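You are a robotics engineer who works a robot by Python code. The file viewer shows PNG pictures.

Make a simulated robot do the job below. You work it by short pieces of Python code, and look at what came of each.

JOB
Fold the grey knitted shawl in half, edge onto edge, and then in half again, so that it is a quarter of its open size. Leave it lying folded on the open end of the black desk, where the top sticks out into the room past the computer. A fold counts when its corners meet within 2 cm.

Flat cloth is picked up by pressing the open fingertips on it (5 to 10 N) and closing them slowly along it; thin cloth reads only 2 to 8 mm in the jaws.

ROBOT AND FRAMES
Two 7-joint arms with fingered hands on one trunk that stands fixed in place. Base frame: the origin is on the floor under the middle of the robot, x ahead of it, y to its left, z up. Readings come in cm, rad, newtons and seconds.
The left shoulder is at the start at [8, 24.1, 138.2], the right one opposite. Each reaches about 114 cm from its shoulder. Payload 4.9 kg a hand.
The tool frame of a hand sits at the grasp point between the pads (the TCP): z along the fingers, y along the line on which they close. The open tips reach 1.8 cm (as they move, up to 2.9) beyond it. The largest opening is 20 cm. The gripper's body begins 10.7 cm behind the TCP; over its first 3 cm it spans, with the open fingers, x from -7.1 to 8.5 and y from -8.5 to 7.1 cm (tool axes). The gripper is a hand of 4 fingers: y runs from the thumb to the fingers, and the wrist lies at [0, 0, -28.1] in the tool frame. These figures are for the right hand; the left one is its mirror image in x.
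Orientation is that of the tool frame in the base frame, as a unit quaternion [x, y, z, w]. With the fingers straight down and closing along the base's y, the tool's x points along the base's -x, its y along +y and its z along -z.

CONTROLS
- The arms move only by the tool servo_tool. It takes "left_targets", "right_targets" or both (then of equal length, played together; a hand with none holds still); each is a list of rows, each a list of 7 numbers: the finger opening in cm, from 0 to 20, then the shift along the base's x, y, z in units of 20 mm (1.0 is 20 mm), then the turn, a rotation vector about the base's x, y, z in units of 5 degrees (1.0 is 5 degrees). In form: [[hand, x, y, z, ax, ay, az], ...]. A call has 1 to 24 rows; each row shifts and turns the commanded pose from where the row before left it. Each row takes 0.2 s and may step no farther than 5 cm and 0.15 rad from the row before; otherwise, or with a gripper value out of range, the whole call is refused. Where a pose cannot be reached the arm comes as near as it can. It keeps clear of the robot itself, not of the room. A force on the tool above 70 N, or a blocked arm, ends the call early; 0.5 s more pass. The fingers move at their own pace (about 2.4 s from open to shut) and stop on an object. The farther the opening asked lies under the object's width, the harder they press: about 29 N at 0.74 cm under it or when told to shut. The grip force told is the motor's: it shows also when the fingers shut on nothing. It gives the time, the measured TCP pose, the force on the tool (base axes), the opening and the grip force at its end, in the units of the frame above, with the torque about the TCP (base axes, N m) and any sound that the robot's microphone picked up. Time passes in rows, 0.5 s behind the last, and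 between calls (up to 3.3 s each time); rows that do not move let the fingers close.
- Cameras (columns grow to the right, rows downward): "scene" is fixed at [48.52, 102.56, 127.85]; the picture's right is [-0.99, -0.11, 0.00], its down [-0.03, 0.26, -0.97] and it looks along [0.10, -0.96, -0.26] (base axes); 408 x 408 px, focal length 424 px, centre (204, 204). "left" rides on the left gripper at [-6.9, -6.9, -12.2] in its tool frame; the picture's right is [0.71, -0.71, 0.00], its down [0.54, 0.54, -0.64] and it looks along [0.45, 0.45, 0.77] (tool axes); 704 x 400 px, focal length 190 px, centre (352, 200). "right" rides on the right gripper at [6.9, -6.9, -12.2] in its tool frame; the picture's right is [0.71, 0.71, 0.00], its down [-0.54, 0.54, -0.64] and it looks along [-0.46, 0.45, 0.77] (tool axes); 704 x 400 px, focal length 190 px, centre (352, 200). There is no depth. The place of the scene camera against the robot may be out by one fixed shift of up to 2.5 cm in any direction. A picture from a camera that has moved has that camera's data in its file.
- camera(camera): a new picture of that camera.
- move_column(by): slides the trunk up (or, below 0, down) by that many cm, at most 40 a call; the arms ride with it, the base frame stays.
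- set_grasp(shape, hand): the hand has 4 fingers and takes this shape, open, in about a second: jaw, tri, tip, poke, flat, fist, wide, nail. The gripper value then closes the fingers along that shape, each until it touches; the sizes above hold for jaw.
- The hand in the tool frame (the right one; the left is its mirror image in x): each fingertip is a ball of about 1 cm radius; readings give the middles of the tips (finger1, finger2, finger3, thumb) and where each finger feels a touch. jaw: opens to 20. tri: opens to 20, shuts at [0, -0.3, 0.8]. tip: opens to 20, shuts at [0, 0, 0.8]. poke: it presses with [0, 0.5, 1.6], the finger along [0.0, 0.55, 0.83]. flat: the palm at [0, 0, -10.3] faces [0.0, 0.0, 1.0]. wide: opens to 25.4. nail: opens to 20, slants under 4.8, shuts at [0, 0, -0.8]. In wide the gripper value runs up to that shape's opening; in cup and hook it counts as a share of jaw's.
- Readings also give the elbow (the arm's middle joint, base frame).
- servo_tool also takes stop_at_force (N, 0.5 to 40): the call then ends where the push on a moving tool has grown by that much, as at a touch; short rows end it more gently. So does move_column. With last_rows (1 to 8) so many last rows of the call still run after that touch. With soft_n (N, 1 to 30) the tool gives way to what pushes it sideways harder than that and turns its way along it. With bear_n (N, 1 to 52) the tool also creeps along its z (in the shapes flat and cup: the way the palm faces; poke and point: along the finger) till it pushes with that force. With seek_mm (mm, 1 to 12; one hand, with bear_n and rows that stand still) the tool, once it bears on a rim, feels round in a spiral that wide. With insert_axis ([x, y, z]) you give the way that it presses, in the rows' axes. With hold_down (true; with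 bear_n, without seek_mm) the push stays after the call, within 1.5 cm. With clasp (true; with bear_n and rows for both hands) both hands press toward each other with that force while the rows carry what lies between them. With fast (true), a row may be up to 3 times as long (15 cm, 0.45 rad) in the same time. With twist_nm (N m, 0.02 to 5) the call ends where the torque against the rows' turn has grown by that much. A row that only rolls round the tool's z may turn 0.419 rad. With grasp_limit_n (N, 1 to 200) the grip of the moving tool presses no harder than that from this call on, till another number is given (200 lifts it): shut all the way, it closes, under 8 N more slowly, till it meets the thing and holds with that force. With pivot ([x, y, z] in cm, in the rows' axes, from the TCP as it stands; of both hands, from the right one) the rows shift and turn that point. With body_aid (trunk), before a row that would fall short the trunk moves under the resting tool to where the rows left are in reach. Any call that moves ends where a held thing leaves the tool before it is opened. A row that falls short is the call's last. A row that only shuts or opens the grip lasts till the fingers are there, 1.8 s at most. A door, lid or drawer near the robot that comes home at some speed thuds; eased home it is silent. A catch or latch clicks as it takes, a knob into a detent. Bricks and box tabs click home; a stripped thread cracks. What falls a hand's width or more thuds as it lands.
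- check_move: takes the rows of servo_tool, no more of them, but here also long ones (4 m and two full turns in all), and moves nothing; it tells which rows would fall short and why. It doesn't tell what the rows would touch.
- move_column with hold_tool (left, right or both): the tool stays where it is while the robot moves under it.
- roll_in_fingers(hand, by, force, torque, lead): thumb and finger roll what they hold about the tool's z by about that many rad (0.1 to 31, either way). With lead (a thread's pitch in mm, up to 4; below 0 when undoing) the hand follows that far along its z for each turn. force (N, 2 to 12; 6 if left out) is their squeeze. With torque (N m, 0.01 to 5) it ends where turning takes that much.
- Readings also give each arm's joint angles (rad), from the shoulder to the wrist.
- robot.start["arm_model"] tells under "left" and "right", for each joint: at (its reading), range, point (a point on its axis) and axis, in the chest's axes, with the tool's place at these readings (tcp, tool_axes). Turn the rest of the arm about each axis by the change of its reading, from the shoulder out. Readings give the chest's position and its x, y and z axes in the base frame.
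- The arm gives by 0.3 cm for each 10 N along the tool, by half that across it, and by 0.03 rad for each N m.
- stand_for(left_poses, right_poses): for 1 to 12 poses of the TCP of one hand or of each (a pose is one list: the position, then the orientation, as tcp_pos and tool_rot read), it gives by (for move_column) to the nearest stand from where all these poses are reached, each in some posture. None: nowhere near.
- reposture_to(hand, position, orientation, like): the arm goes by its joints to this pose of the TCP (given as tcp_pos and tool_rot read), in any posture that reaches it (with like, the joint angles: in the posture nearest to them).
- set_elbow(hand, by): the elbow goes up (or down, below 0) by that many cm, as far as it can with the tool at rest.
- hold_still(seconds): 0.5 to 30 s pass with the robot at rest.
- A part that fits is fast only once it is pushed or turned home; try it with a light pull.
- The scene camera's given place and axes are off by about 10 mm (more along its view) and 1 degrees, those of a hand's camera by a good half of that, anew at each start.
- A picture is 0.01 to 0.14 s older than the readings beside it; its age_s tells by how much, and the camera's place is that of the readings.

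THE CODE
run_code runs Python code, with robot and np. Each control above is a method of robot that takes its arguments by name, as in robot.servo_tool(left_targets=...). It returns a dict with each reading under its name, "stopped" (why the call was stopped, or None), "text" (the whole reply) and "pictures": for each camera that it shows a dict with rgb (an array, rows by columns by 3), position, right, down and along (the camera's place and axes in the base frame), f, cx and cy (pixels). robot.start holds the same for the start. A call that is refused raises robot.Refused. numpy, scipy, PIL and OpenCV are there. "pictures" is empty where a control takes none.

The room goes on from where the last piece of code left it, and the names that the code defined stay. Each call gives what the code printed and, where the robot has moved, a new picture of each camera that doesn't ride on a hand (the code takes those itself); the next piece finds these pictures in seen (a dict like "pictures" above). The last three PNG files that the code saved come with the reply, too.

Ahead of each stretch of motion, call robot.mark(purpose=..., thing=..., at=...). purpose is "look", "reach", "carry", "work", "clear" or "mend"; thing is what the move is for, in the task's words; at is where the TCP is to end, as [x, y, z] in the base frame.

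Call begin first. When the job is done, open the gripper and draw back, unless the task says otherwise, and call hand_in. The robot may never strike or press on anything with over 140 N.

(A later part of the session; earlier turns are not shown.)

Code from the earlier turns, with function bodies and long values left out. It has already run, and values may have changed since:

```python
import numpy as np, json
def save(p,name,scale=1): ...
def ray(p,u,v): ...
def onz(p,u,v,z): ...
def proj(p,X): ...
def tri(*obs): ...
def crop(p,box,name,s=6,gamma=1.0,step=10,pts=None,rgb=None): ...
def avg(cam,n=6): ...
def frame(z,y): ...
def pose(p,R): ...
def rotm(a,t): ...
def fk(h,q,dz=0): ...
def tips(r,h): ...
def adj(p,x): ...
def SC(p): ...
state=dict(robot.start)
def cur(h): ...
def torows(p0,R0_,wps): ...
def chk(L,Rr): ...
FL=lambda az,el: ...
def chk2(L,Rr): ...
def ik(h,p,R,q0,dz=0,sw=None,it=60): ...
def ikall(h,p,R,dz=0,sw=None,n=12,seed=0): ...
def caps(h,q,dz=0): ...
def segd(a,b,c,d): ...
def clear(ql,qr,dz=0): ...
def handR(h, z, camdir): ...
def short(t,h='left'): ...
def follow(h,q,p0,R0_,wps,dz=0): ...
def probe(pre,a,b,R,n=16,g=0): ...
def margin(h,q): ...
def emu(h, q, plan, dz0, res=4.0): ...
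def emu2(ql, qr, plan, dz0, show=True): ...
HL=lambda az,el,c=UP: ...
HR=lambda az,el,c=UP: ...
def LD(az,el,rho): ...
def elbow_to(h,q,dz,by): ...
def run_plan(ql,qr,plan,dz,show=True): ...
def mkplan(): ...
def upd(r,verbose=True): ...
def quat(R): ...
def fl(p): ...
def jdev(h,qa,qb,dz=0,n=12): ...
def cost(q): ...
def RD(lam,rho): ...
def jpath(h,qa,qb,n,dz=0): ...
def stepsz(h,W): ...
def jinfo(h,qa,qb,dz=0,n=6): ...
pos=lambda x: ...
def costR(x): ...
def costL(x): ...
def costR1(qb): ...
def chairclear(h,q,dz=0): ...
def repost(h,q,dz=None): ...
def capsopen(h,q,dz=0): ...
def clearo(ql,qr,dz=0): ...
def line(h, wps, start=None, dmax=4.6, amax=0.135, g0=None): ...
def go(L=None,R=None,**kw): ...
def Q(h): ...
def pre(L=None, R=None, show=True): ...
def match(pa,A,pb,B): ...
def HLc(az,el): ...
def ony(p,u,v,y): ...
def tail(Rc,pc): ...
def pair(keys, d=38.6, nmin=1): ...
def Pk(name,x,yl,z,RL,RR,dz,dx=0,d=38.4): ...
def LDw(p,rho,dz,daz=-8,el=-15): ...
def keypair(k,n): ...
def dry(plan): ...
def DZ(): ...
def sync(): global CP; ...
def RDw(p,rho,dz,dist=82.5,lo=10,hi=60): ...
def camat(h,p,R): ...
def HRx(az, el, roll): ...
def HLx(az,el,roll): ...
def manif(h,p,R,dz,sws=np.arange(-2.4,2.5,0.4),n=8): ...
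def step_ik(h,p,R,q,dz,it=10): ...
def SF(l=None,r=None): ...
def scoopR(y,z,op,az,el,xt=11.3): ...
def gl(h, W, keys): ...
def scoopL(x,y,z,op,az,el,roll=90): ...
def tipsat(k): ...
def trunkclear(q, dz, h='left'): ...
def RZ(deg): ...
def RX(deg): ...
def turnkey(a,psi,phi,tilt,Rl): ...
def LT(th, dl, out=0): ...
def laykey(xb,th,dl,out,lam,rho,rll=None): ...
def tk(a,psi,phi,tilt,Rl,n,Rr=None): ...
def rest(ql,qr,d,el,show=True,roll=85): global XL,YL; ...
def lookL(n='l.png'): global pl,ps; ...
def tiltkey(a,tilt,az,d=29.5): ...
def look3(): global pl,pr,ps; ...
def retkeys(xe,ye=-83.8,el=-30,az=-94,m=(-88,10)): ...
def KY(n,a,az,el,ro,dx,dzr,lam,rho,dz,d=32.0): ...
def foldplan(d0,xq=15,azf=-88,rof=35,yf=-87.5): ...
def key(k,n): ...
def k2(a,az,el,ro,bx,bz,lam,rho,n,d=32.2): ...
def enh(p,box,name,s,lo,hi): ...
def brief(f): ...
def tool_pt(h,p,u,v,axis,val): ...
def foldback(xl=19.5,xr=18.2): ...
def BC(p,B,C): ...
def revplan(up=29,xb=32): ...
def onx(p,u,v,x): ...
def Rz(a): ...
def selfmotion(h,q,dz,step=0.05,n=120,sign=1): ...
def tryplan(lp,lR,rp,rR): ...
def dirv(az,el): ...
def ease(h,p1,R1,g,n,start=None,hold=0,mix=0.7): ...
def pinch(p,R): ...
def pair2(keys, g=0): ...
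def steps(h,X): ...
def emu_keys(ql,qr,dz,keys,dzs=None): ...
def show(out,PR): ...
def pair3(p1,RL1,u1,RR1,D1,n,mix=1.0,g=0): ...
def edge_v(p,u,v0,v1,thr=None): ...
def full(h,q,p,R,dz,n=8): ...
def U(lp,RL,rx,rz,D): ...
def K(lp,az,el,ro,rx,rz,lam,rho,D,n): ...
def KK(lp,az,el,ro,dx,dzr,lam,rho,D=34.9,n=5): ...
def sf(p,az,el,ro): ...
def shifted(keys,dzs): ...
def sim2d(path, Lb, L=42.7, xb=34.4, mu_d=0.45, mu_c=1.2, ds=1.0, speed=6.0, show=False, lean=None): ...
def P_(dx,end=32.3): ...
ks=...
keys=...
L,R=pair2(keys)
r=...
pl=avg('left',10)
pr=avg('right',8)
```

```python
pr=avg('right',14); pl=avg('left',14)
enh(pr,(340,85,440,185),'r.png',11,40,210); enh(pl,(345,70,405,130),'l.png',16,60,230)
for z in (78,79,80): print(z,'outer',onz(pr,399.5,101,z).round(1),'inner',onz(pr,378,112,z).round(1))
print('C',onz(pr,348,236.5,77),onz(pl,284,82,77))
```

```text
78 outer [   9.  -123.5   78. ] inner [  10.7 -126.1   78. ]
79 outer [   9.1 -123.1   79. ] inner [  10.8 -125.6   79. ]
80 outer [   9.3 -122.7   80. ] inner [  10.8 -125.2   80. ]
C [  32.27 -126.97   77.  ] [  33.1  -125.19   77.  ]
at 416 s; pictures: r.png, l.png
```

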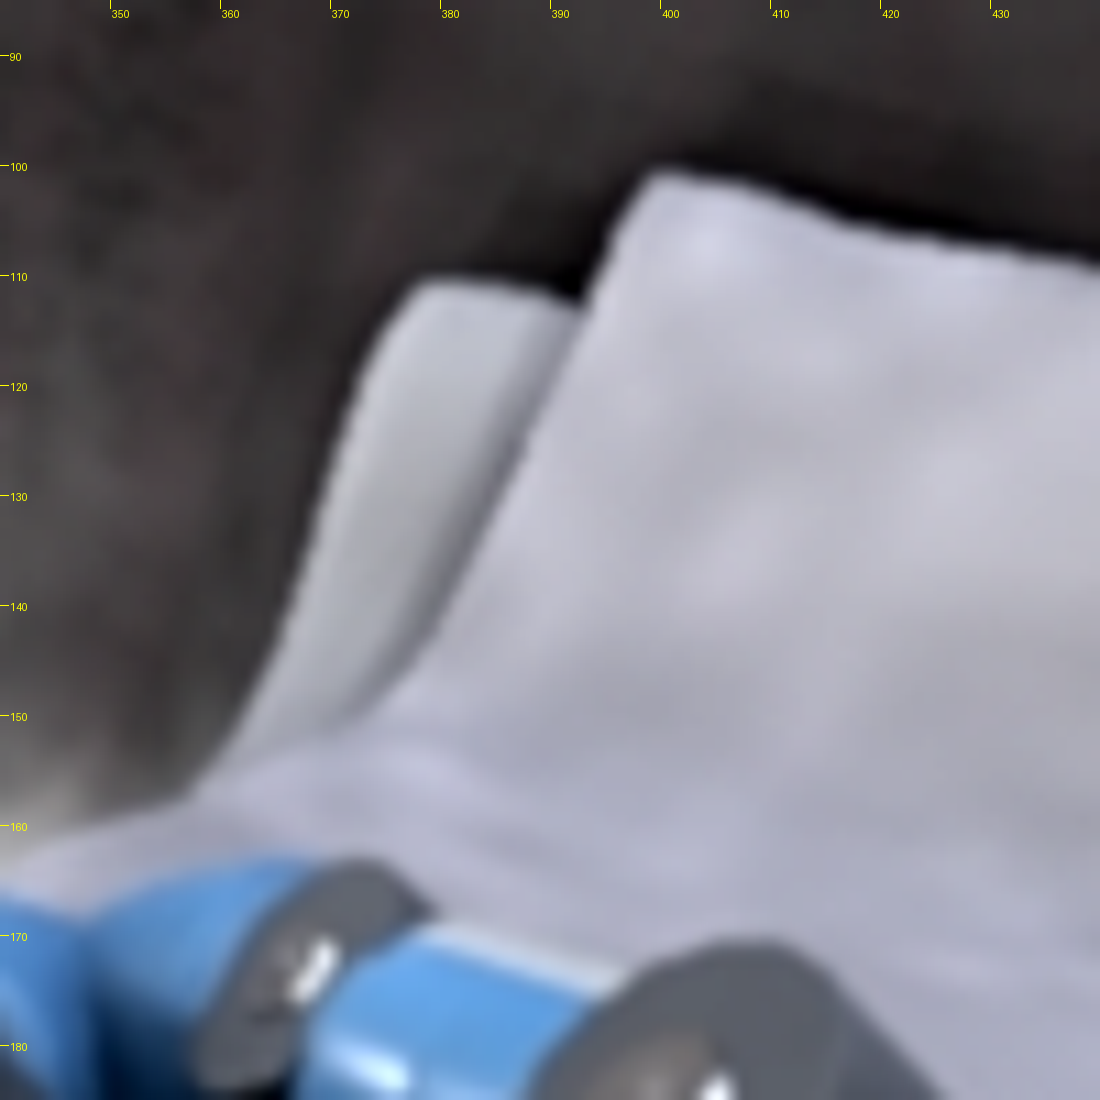

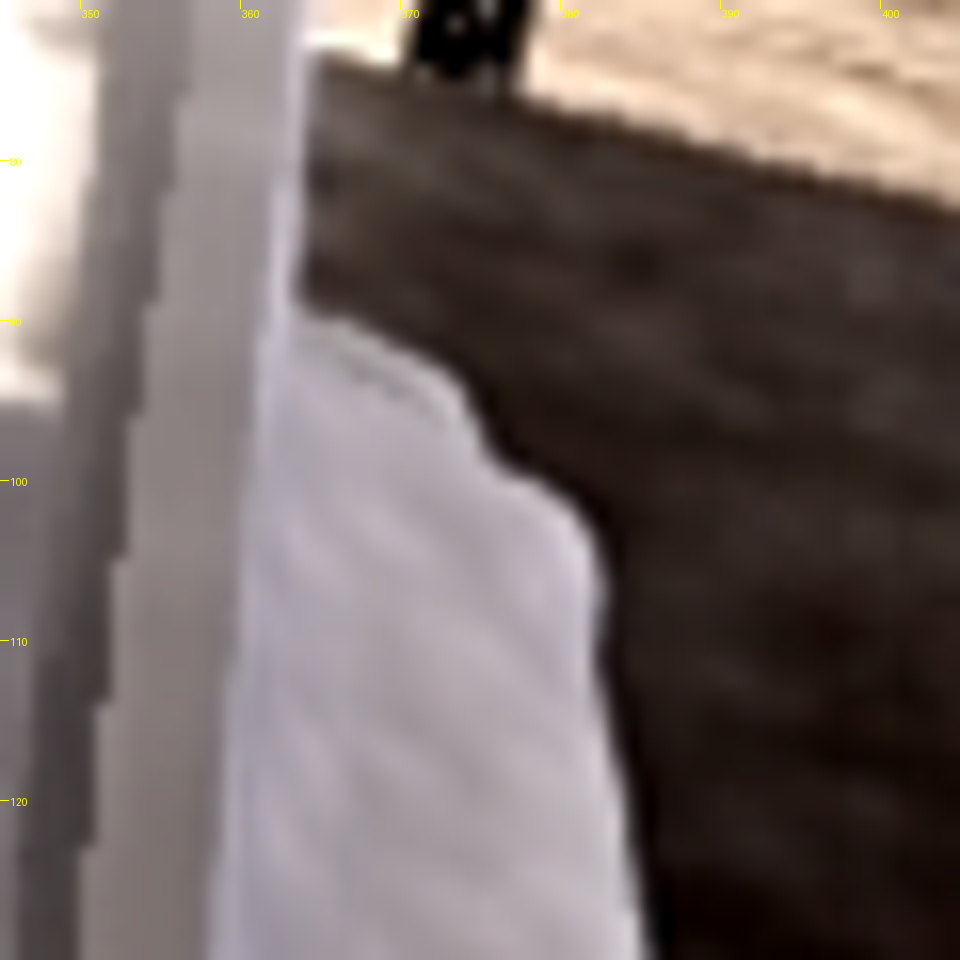

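```python
keys=[KK((25.45,-85.4,89),-88,-17,-16,-3.8,0,36,-25,34.9,5),
      KK((29.95,-85.4,84.7),-81,-18,-18,-3.8,0,38,-29,34.9,7),
      KK((31.6,-85.3,82.5),-79,-18,-18,-3.45,-0.7,38,-30,34.9,5)]
L,R=pair2(keys); print(steps('left',L),steps('right',R),R[-1][0]); pre(L,R)
```

```text
(1.01, 0.032) (0.98, 0.017) [  28.67 -120.31   82.14]
left 17 [-1.22  1.25 -0.53  0.55  0.28 -0.49  2.9 ] e0.03 (0.1, 7) [ 21. -18.  88.]
right 17 [ 1.44  1.73 -2.03  0.6   1.23 -1.24 -1.69] e0.02 (0.2, 1) [ 17. -68. 104.]
clear (np.float64(3.8), 'fo', 'sh') | every row is in reach
at 416 s; pictures: scene
```

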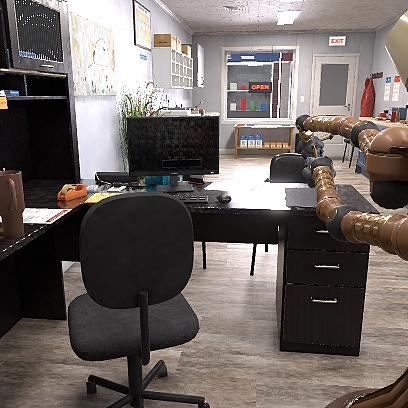

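```python
r=go(L,R)
pl=avg('left',10); pr=avg('right',10); ps=avg('scene',6)
save(pr,'r.png',1.8); save(pl,'l.png',1.8); enh(ps,(270,150,350,215),'s.png',10,0,255)
```

```text
t 420.0 stopped None dz -38.8
  left [31.68, -85.49, 82.42] q [-1.28  1.24 -0.31  0.53  0.19 -0.49  2.78] el [19.61, -17.7, 88.15] w 0.0 gf 15.3 F [0.0, -2.1, -1.1]
  right [28.47, -120.22, 81.99] q [ 1.46  1.74 -2.03  0.64  1.22 -1.24 -1.67] el [16.64, -67.83, 105.01] w 0.04 gf 14.2 F [0.5, 2.0, 0.8]
   ["left joints allow a turn about the tool's z of: [5.934, -0.349]", "right joints allow a turn about the tool's z of: [4.712, -1.222]", 'stops so far: 1']
at 420 s; pictures: scene, r.png, l.png, s.png
```

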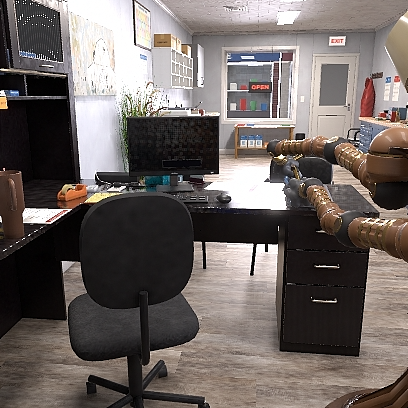

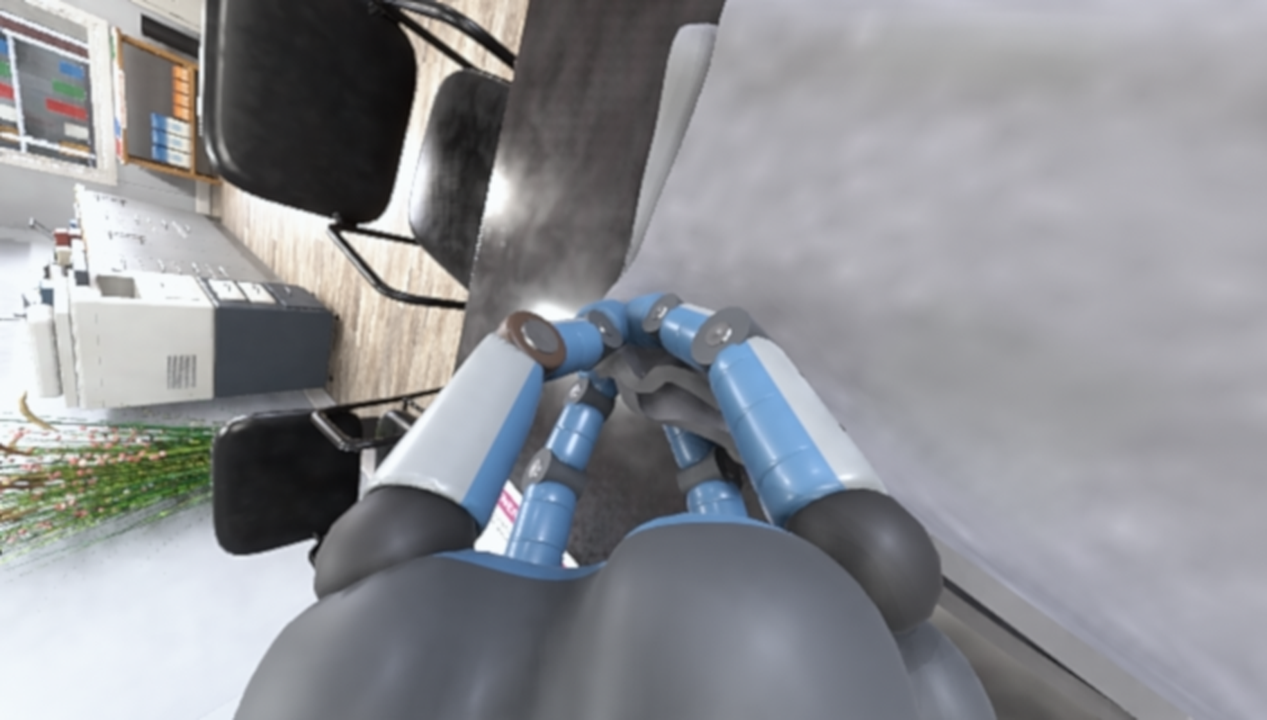

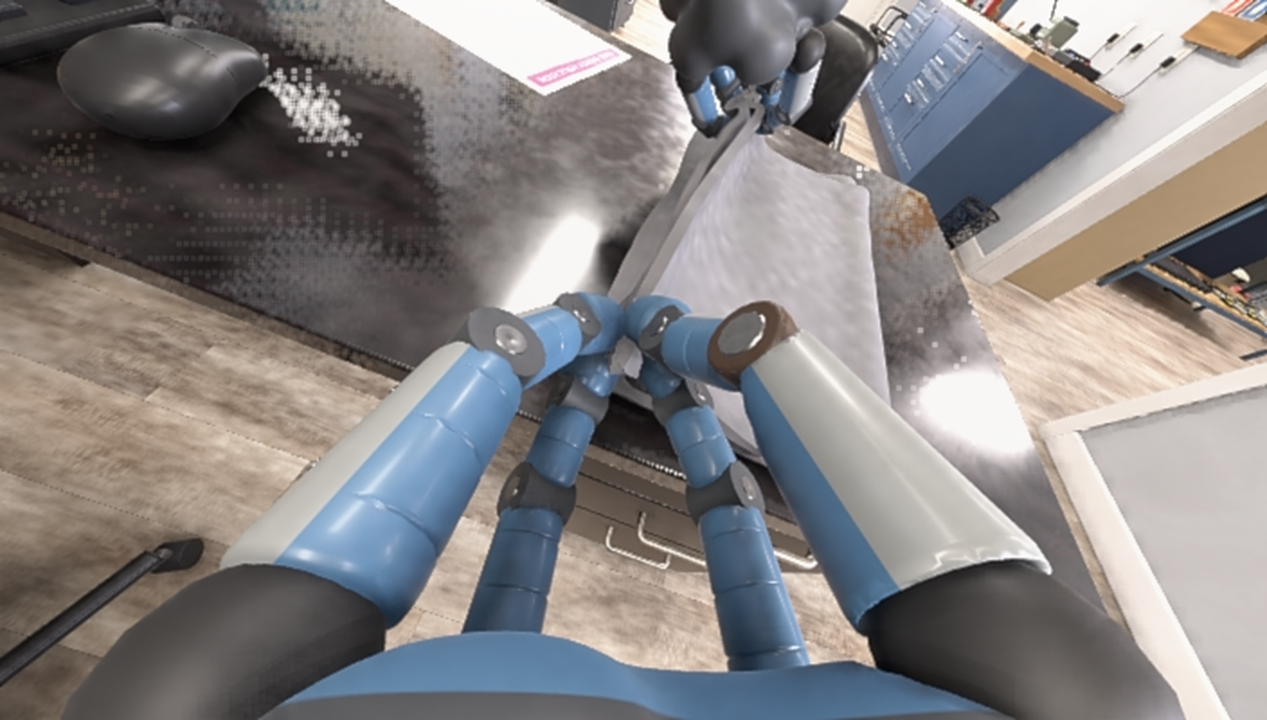

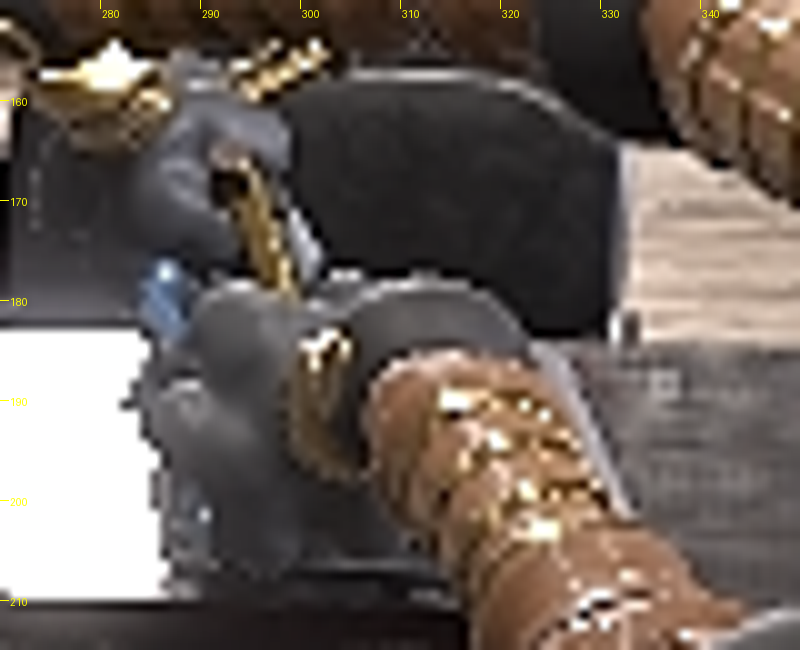

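```python
pS=SC(ps)
print('outer hem',[onz(pr,u,v,z).round(1).tolist() for u,v,z in ((401,3,79),(392,45,78.8),(378,85,78.5),(362,122,78.5),(347,150,79.3))])
print('inner hem',[onz(pr,u,v,z).round(1).tolist() for u,v,z in ((378,18,78),(368,55,78),(358,95,77.8),(350,135,77.8))])
print('C should show at',proj(pr,np.array([32.3,-127,77.])))
print('fold (left cam)',[onz(pl,u,v,77.5).round(1).tolist() for u,v in ((482,106),(485,150),(490,190),(493,218))])
print('fold (scene)',ony(pS,325,186,-122),ony(pS,332.5,201,-90))
enh(pl,(360,40,500,130),'l.png',8,40,230); enh(pr,(310,130,430,270),'r.png',8,30,200)
```

```text
outer hem [[12.5, -123.6, 79.0], [15.5, -123.3, 78.8], [18.7, -123.5, 78.5], [22.2, -124.0, 78.5], [25.2, -124.2, 79.3]]
inner hem [[12.8, -126.2, 78.0], [16.0, -126.1, 78.0], [19.6, -125.9, 77.8], [23.6, -125.4, 77.8]]
C should show at [322.55 201.73]
fold (left cam) [[8.4, -129.3, 77.5], [10.1, -111.0, 77.5], [10.7, -100.6, 77.5], [11.1, -95.1, 77.5]]
fold (scene) [  12.17 -122.     78.56] [ 13.54 -90.    78.44]
at 420 s; pictures: l.png, r.png
```

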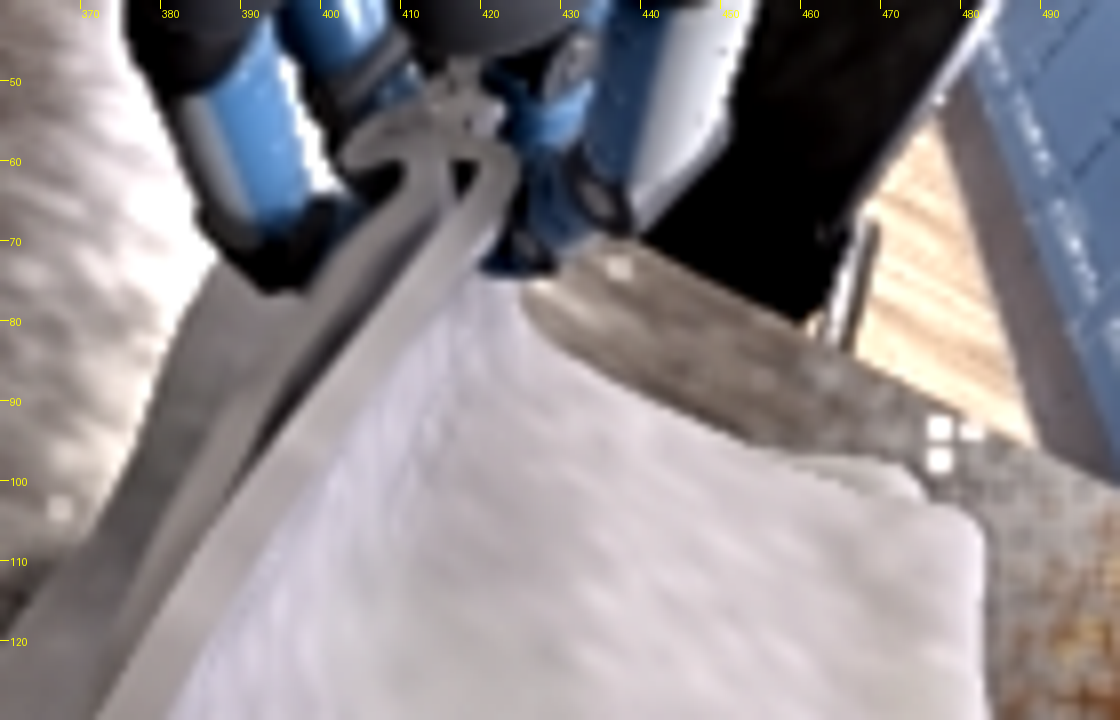

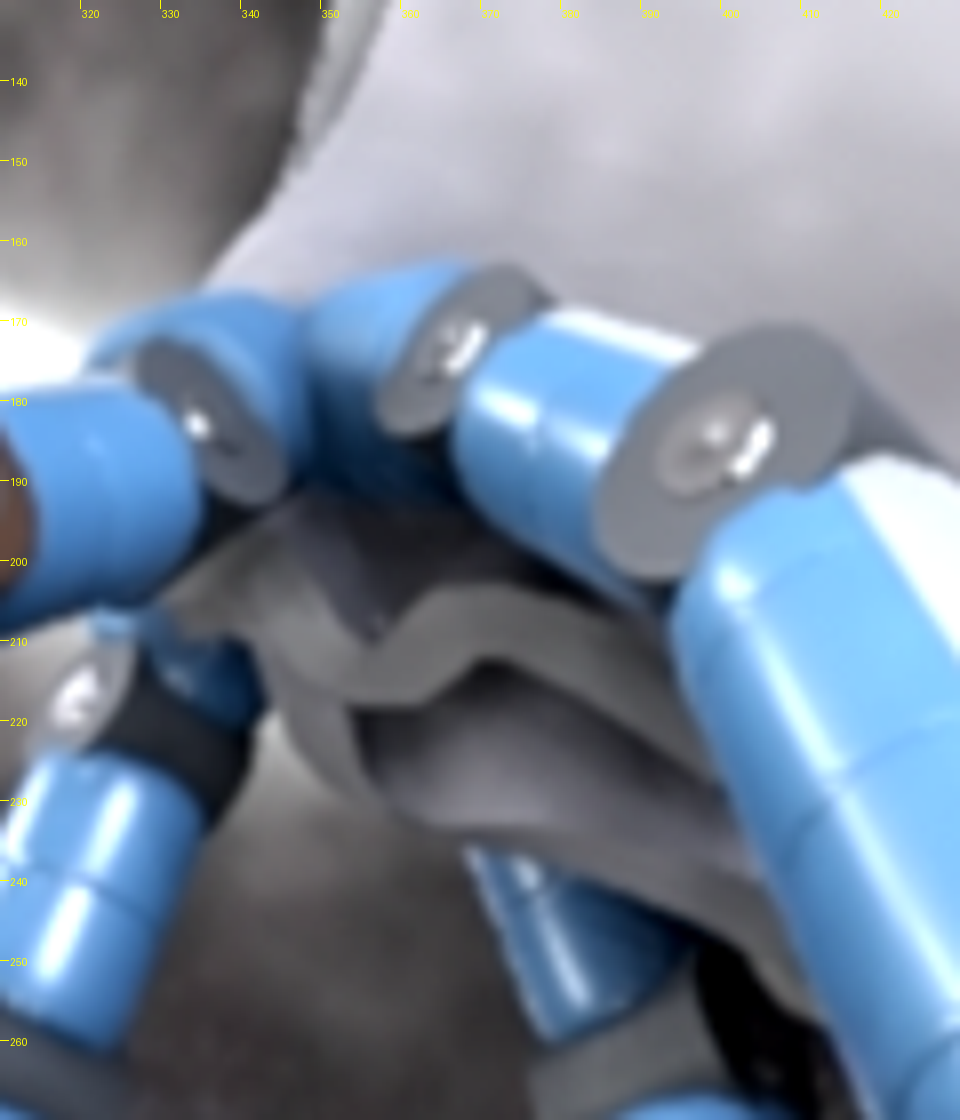

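```python
pl=avg('left',16)
enh(pl,(300,180,450,300),'l.png',9,10,200)
for nm,P in (('Q',(34.5,-85.5,76.5)),('low ridge 28',(28,-85.4,76.3)),('low ridge 22',(22,-85.2,76.3)),('low 16',(16,-84.7,76.3)),('edge 28',(28,-83,75.6)),('edge 20',(20,-83,75.6)),('top ridge 22',(22,-85.2,78.5)),('top ridge 22 out',(22,-84,78.5))): print(nm,proj(pl,np.array(P,float)).round(0))
```

```text
Q [311. 213.]
low ridge 28 [365. 237.]
low ridge 22 [414. 258.]
low 16 [460. 282.]
edge 28 [358. 259.]
edge 20 [424. 286.]
top ridge 22 [426. 253.]
top ridge 22 out [425. 265.]
at 420 s; pictures: l.png
```

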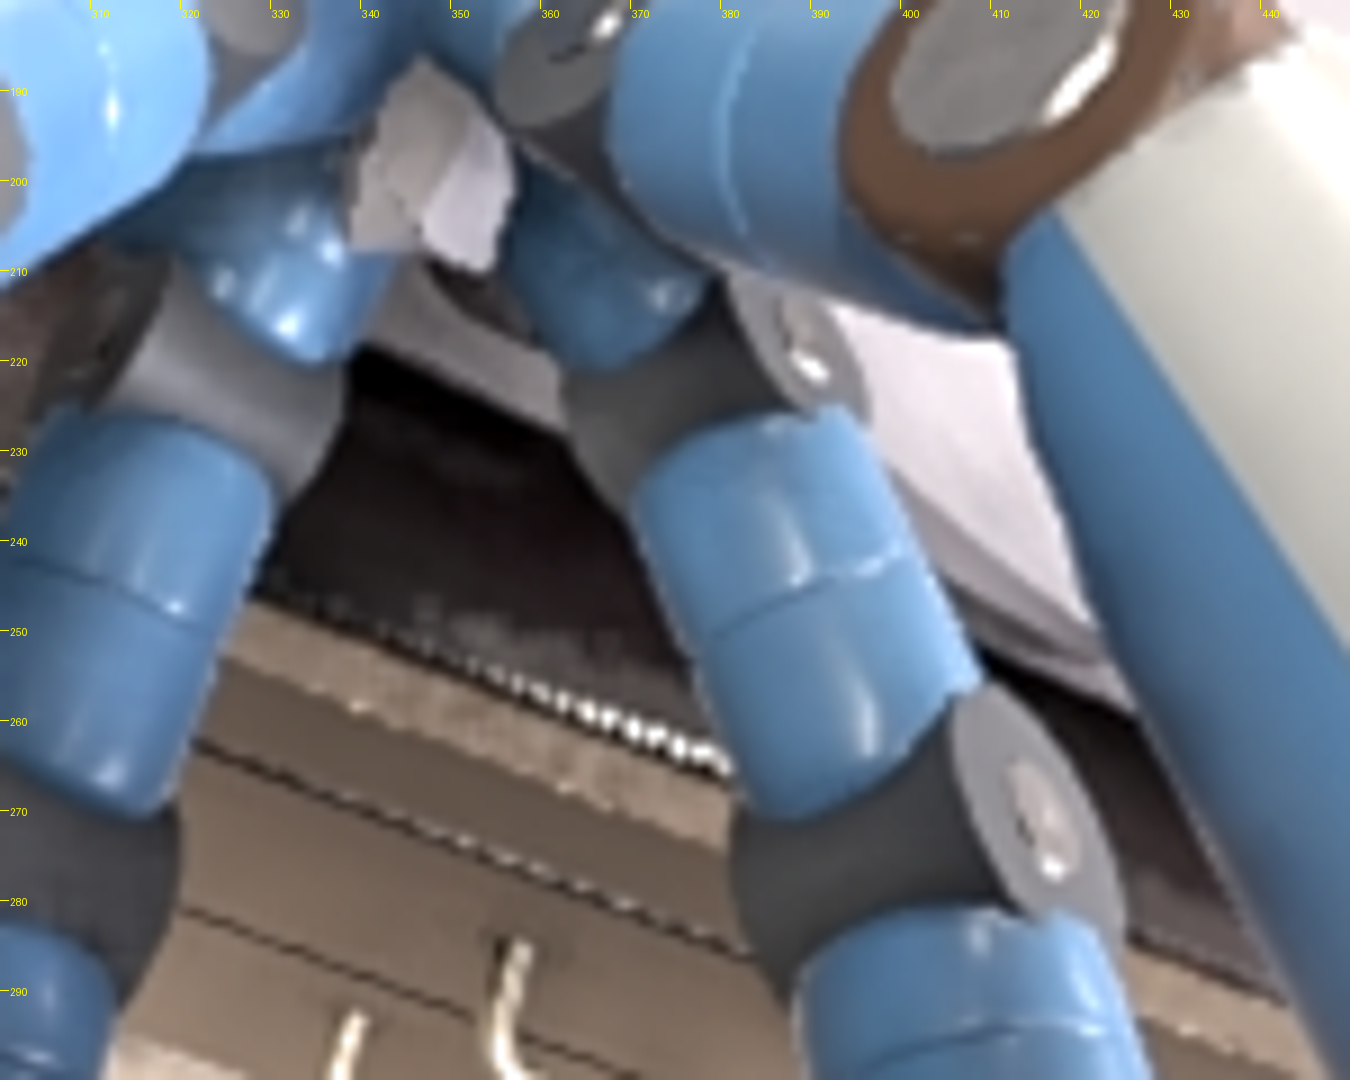

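```python
print('bottom edge left cam',[onz(pl,u,v,76.9).round(1).tolist() for u,v in ((386,73.5),(381,83),(377,95),(371,106),(355,128),(342,155))])
pr=avg('right',12); enh(pr,(350,0,450,90),'r.png',10,40,220)
for dy in (-0.6,-1.0,-1.3):
    ks=[KK((23,-85.3+dy,90.3),-93,-16,-15,-3.6,-0.3,35,-23,35.0),KK((25.45,-85.4+dy,89),-88,-16,-16,-3.8,0,37,-25,35.0),KK((29.95,-85.4+dy,84.7),-81,-16,-18,-3.8,0,39,-28,35.0),KK((31.6,-85.4+dy,82.5),-79,-16,-18,-3.45,-0.7,40,-29,35.0)]
    L2,R2=shifted(ks,[DZ()]*len(ks)); print(dy,chk2(L2,R2))
```

```text
bottom edge left cam [[33.0, -122.9, 76.9], [33.2, -117.9, 76.9], [33.0, -112.9, 76.9], [33.2, -108.7, 76.9], [34.1, -101.2, 76.9], [34.1, -94.8, 76.9]]
-0.6 every row is in reach
-1.0 every row is in reach
-1.3 left hand would fall short: row 4 (row 4: the arm would meet the other arm; short by 0.9 cm and 0.017 rad; another posture of the arm reaches the last pose; with body_aid the robot looks for a place from which the rows are in reach)
at 420 s; pictures: scene, r.png
```

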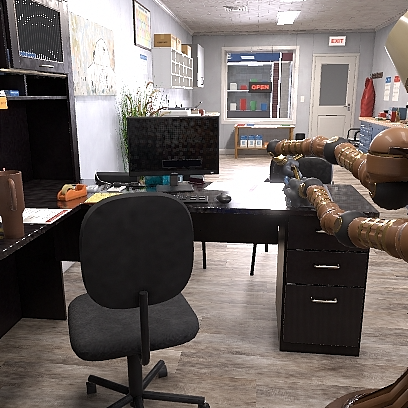

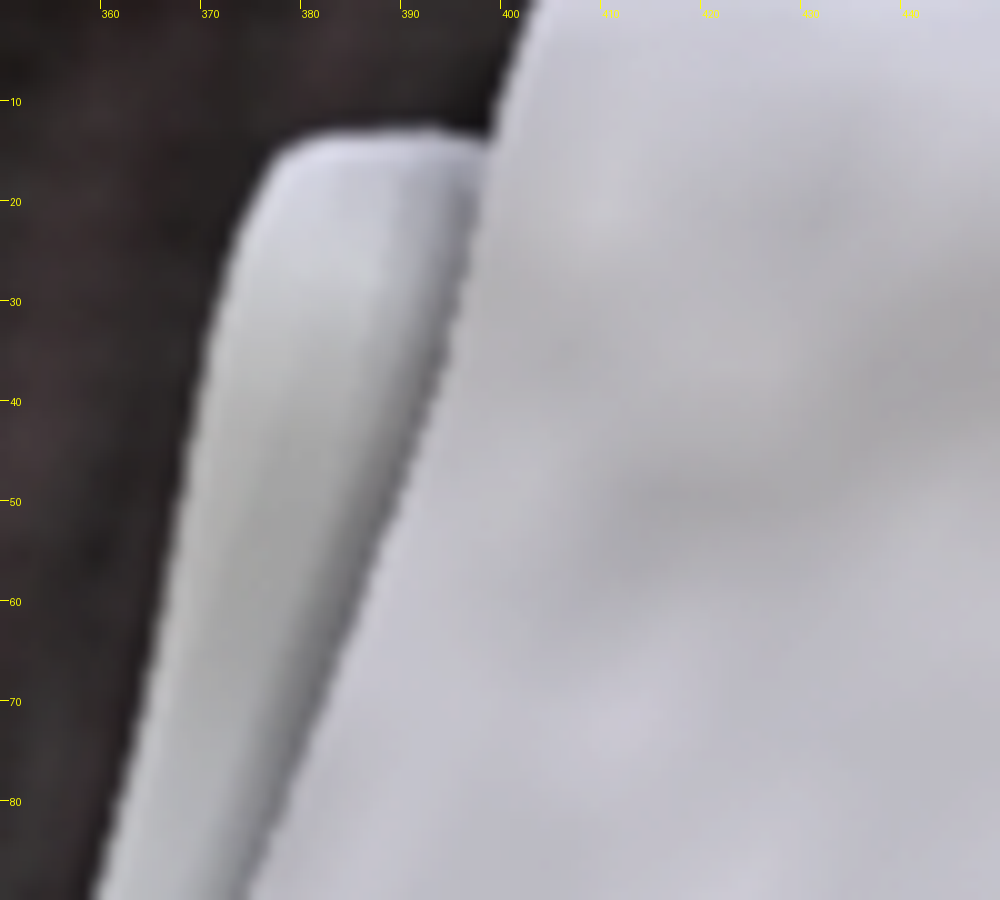

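```python
pts=[ony(pl,u,v,-124) for u,v in ((481,104),(474,102),(460,98.5),(450,95),(440,90),(431,84.5),(426,80),(424.5,75))]
print(np.round(pts,1).tolist())
print('right pinch seen at',proj(pl,pinch(*cur('right'))),pinch(*cur('right')))
for nm,t in zip(('f1','f2','f3','th'),tips(state,'right')): print(nm,np.round(t,1),proj(pl,t).round(1))
o=sim2d([(11,19.2),(17.5,14.5),(21.65,12.5),(26.15,8.2),(28.1,5.15)],2.7,L=41,xb=32.55); print(o[-1][:6]); print(o[-1][6][-20:].round(1).tolist())
```

```text
[[11.4, -124.0, 79.5], [12.9, -124.0, 79.2], [15.9, -124.0, 78.6], [18.2, -124.0, 78.4], [20.8, -124.0, 78.3], [23.1, -124.0, 78.5], [24.6, -124.0, 78.8], [25.4, -124.0, 79.5]]
right pinch seen at [417.17  65.35] [  28.12 -120.78   81.38]
f1 [  27.1 -120.4   81.9] [423.2  65.6]
f2 [  28.6 -120.    80.3] [411.7  71.4]
f3 [  29.4 -121.5   81.2] [411.1  62.2]
th [  27.7 -121.4   82.2] [421.7  60.5]
((28.1, 5.15), np.float64(32.8), np.float64(11.5), np.float64(2.5), 5, np.float64(29.8))
[[11.5, 1.4], [12.1, 2.2], [13.0, 2.5], [14.0, 2.4], [15.0, 2.1], [15.9, 1.8], [16.9, 1.5], [17.9, 1.3], [18.8, 1.2], [19.8, 1.2], [20.8, 1.2], [21.8, 1.2], [22.8, 1.2], [23.8, 1.3], [24.8, 1.6], [25.7, 2.0], [26.5, 2.6], [27.1, 3.4], [27.6, 4.3], [28.1, 5.2]]
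at 420 s; pictures: none, as the robot has not moved
```

```python
dy=-0.95
keys=[KK((28.5,-85.5,86.3),-83,-17,-17,-3.8,0,38,-28,34.9,4),
      KK((24,-85.4+dy*0.8,89.8),-90,-16,-16,-3.9,0,37,-25,35.0,5),
      KK((25.6,-85.4+dy,89),-88,-16,-16,-4.1,0,38,-25,35.1,3),
      KK((30.05,-85.4+dy,84.7),-81,-16,-18,-4.1,0,39,-28,35.1,7),
      KK((31.7,-85.4+dy,82.5),-79,-16,-18,-3.7,-0.7,40,-29,35.1,5)]
L,R=pair2(keys); print(steps('left',L),steps('right',R),R[-1][0]); pre(L,R)
```

```text
(1.51, 0.026) (1.57, 0.011) [  28.5  -121.52   82.15]
left 24 [-1.29  1.28 -0.31  0.42  0.21 -0.39  2.76] e0.04 (0.24, 7) [ 19. -19.  90.]
right 24 [ 1.45  1.73 -2.03  0.59  1.22 -1.2  -1.68] e0.02 (0.24, 1) [ 17. -68. 104.]
clear (np.float64(1.7), 'up', 'sh') | every row is in reach
at 420 s; pictures: scene
```

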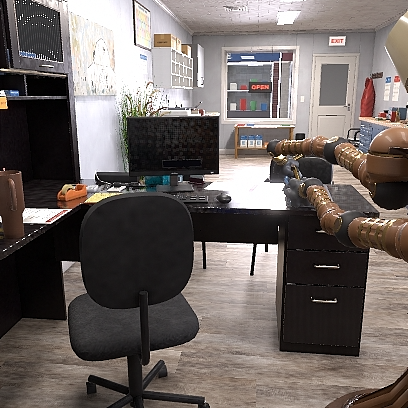

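```python
robot.mark(purpose='work',thing='grey knitted shawl: second fold, top corners onto bottom corners',at=[31.7,-86.35,82.5])
r=go(L,R)
pl=avg('left',12); pr=avg('right',12); ps=avg('scene',6)
save(pr,'r.png',1.8); save(pl,'l.png',1.8); enh(pl,(300,180,450,300),'l2.png',8,10,200)
```

```text
t 426.0 stopped None dz -38.9
  left [31.46, -86.19, 82.48] q [-1.28  1.26 -0.33  0.47  0.19 -0.41  2.8 ] el [19.0, -18.19, 89.04] w 0.0 gf 15.3 F [0.1, -3.7, -0.4]
  right [28.54, -121.52, 82.25] q [ 1.44  1.73 -2.04  0.58  1.24 -1.2  -1.69] el [17.32, -67.97, 104.55] w 0.04 gf 14.7 F [1.4, 3.7, -0.5]
   ["left joints allow a turn about the tool's z of: [4.712, 0.0]", "right joints allow a turn about the tool's z of: [4.712, -1.222]", 'stops so far: 1']
at 426 s; pictures: scene, r.png, l.png, l2.png
```

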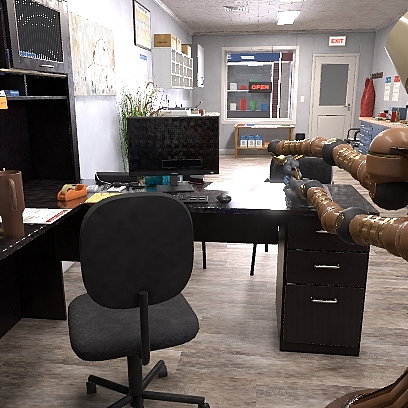

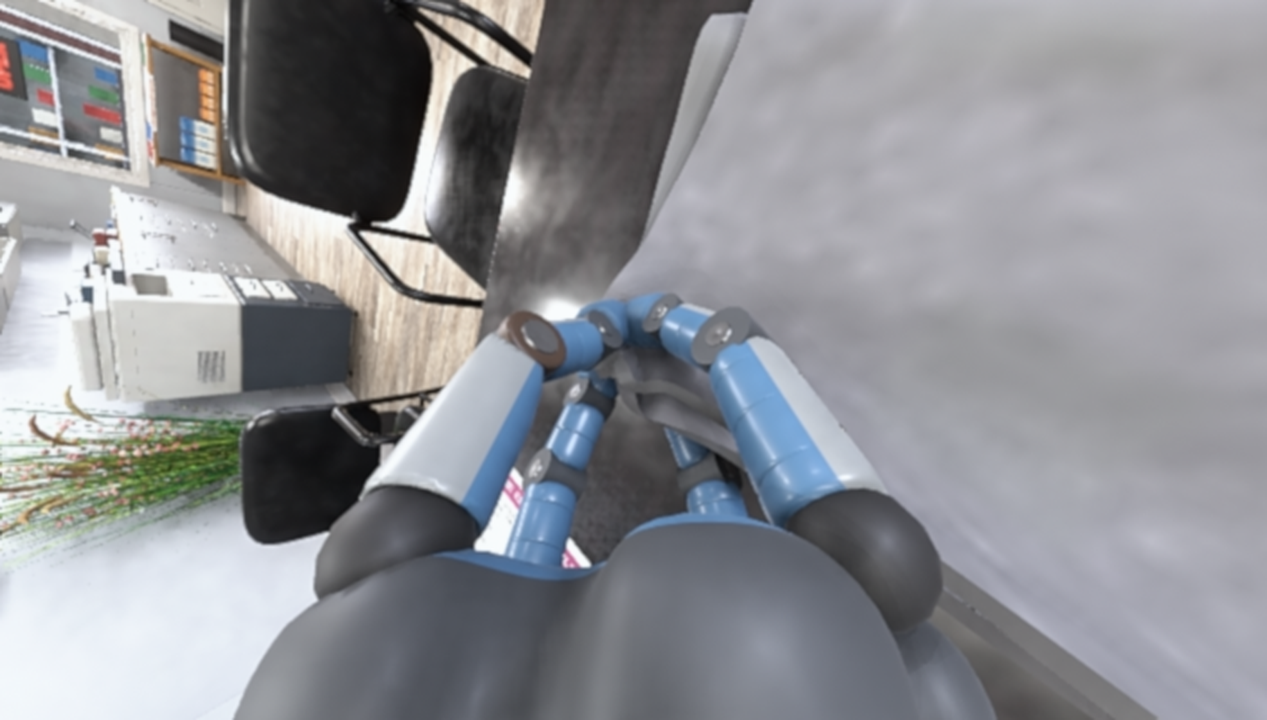

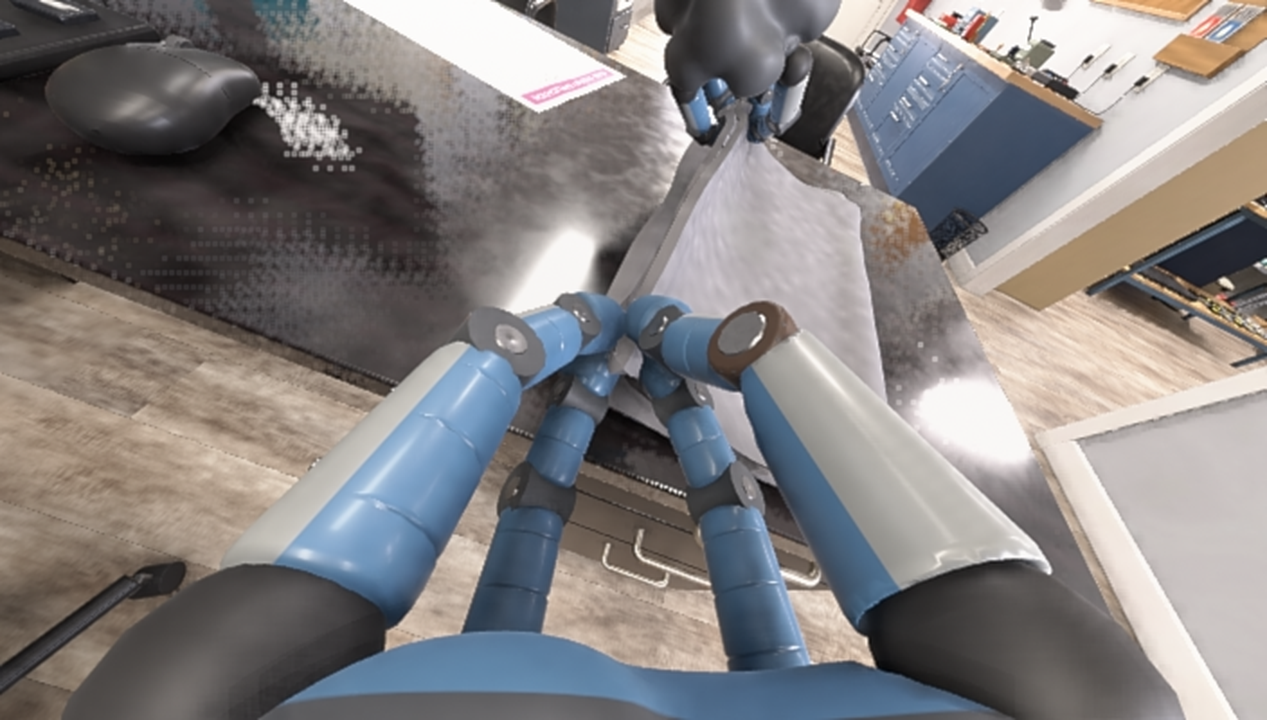

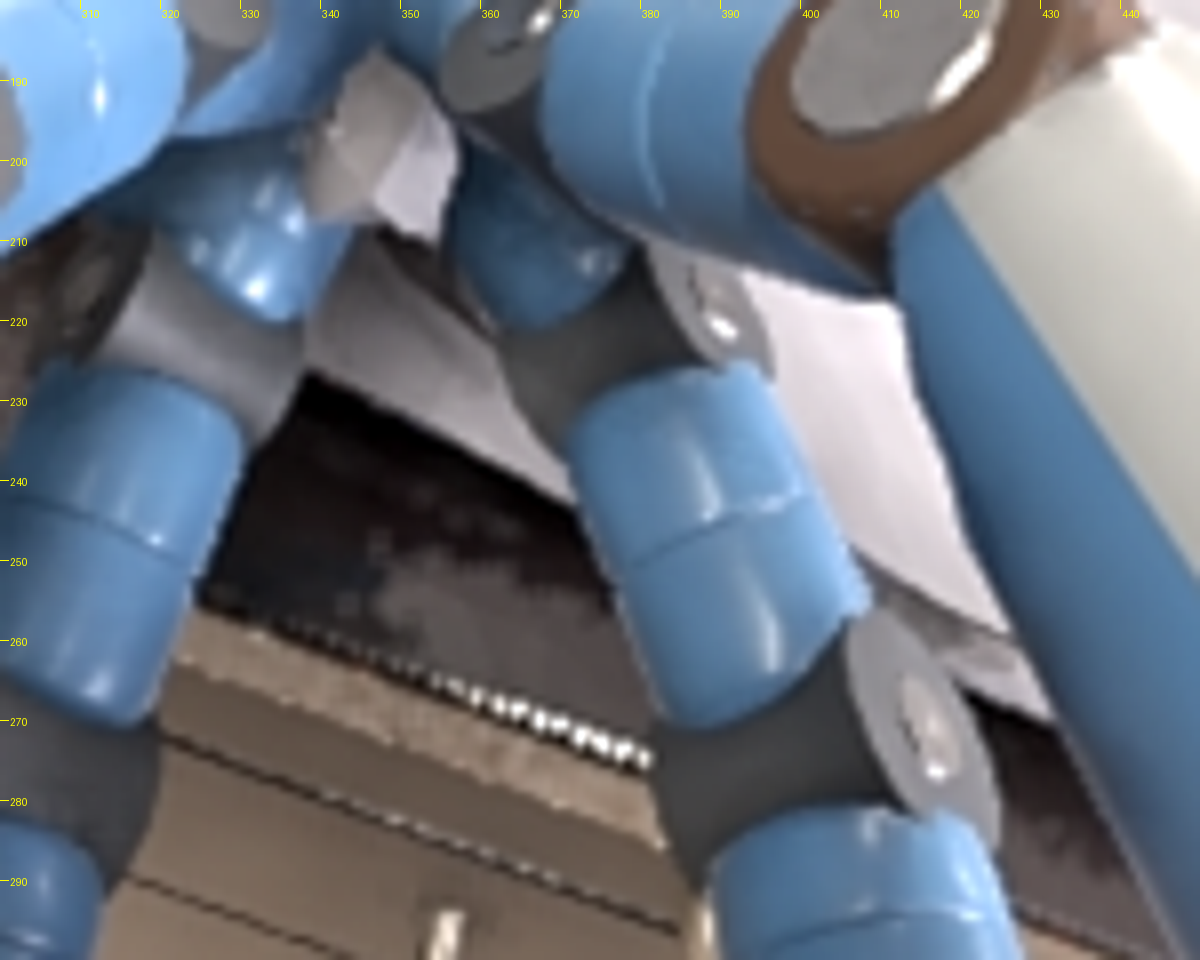

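```python
pS=SC(ps)
print('outer hem',[onz(pr,u,v,z).round(1).tolist() for u,v,z in ((416,3,79),(405,45,78.8),(385,88,78.5),(365,122,78.5),(345,153,79.3))])
print('inner hem',[onz(pr,u,v,z).round(1).tolist() for u,v,z in ((393,12,78),(380,50,78),(370,90,77.8),(359,128,77.8))])
pts=[ony(pl,u,v,-124.8) for u,v in ((477,115),(468,107),(448,104),(440,99),(432,90),(426,84),(424,79))]
print(np.round(pts,1).tolist())
enh(pl,(360,40,500,140),'l.png',8,40,230); enh(pr,(320,0,450,170),'r.png',7,40,220); enh(ps,(270,170,350,215),'s.png',14,0,255)
```

```text
outer hem [[12.8, -123.5, 79.0], [15.6, -123.4, 78.8], [18.9, -124.1, 78.5], [22.2, -125.0, 78.5], [25.6, -125.7, 79.3]]
inner hem [[12.6, -126.1, 78.0], [15.6, -126.2, 78.0], [19.1, -126.1, 77.8], [22.8, -126.0, 77.8]]
[[10.3, -124.8, 78.7], [13.3, -124.8, 79.3], [17.4, -124.8, 78.1], [19.7, -124.8, 78.3], [22.3, -124.8, 79.2], [24.2, -124.8, 79.7], [25.1, -124.8, 80.3]]
at 426 s; pictures: l.png, r.png, s.png
```

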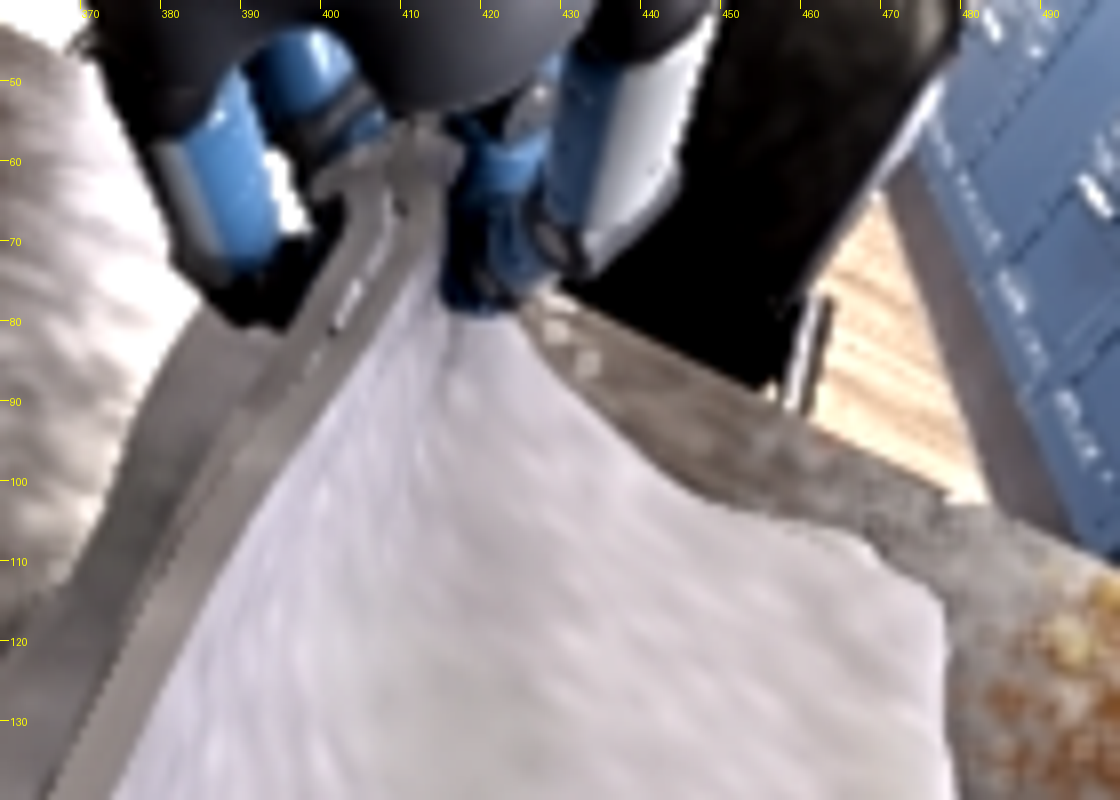

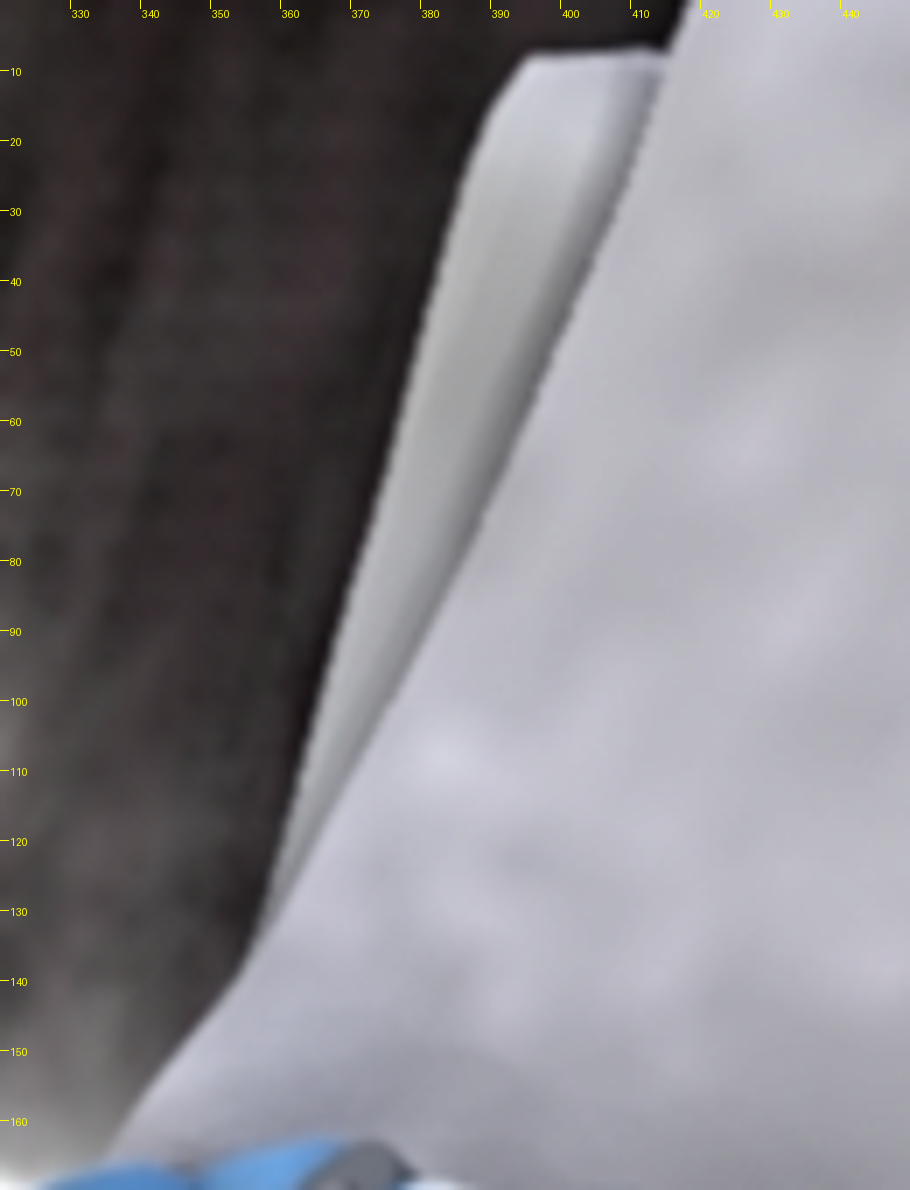

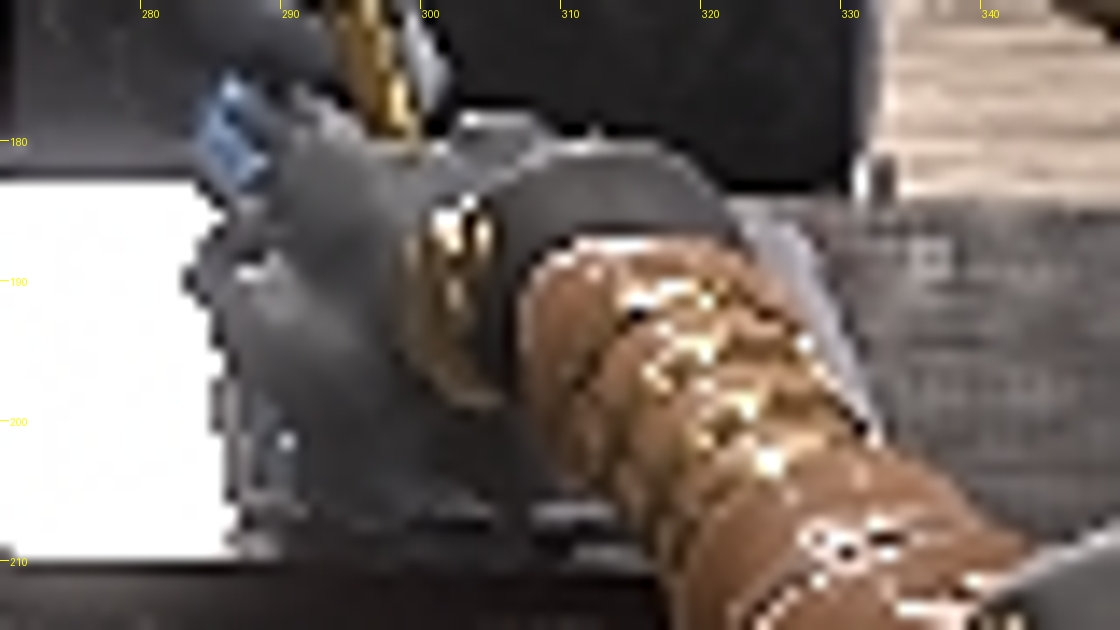

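```python
pl=avg('left',16); pr=avg('right',16)
enh(pl,(335,50,430,175),'l.png',9,50,200); enh(pr,(490,280,660,400),'r.png',7,40,210); enh(pr,(320,180,430,270),'r2.png',10,30,180)
```

```text
at 426 s; pictures: l.png, r.png, r2.png
```

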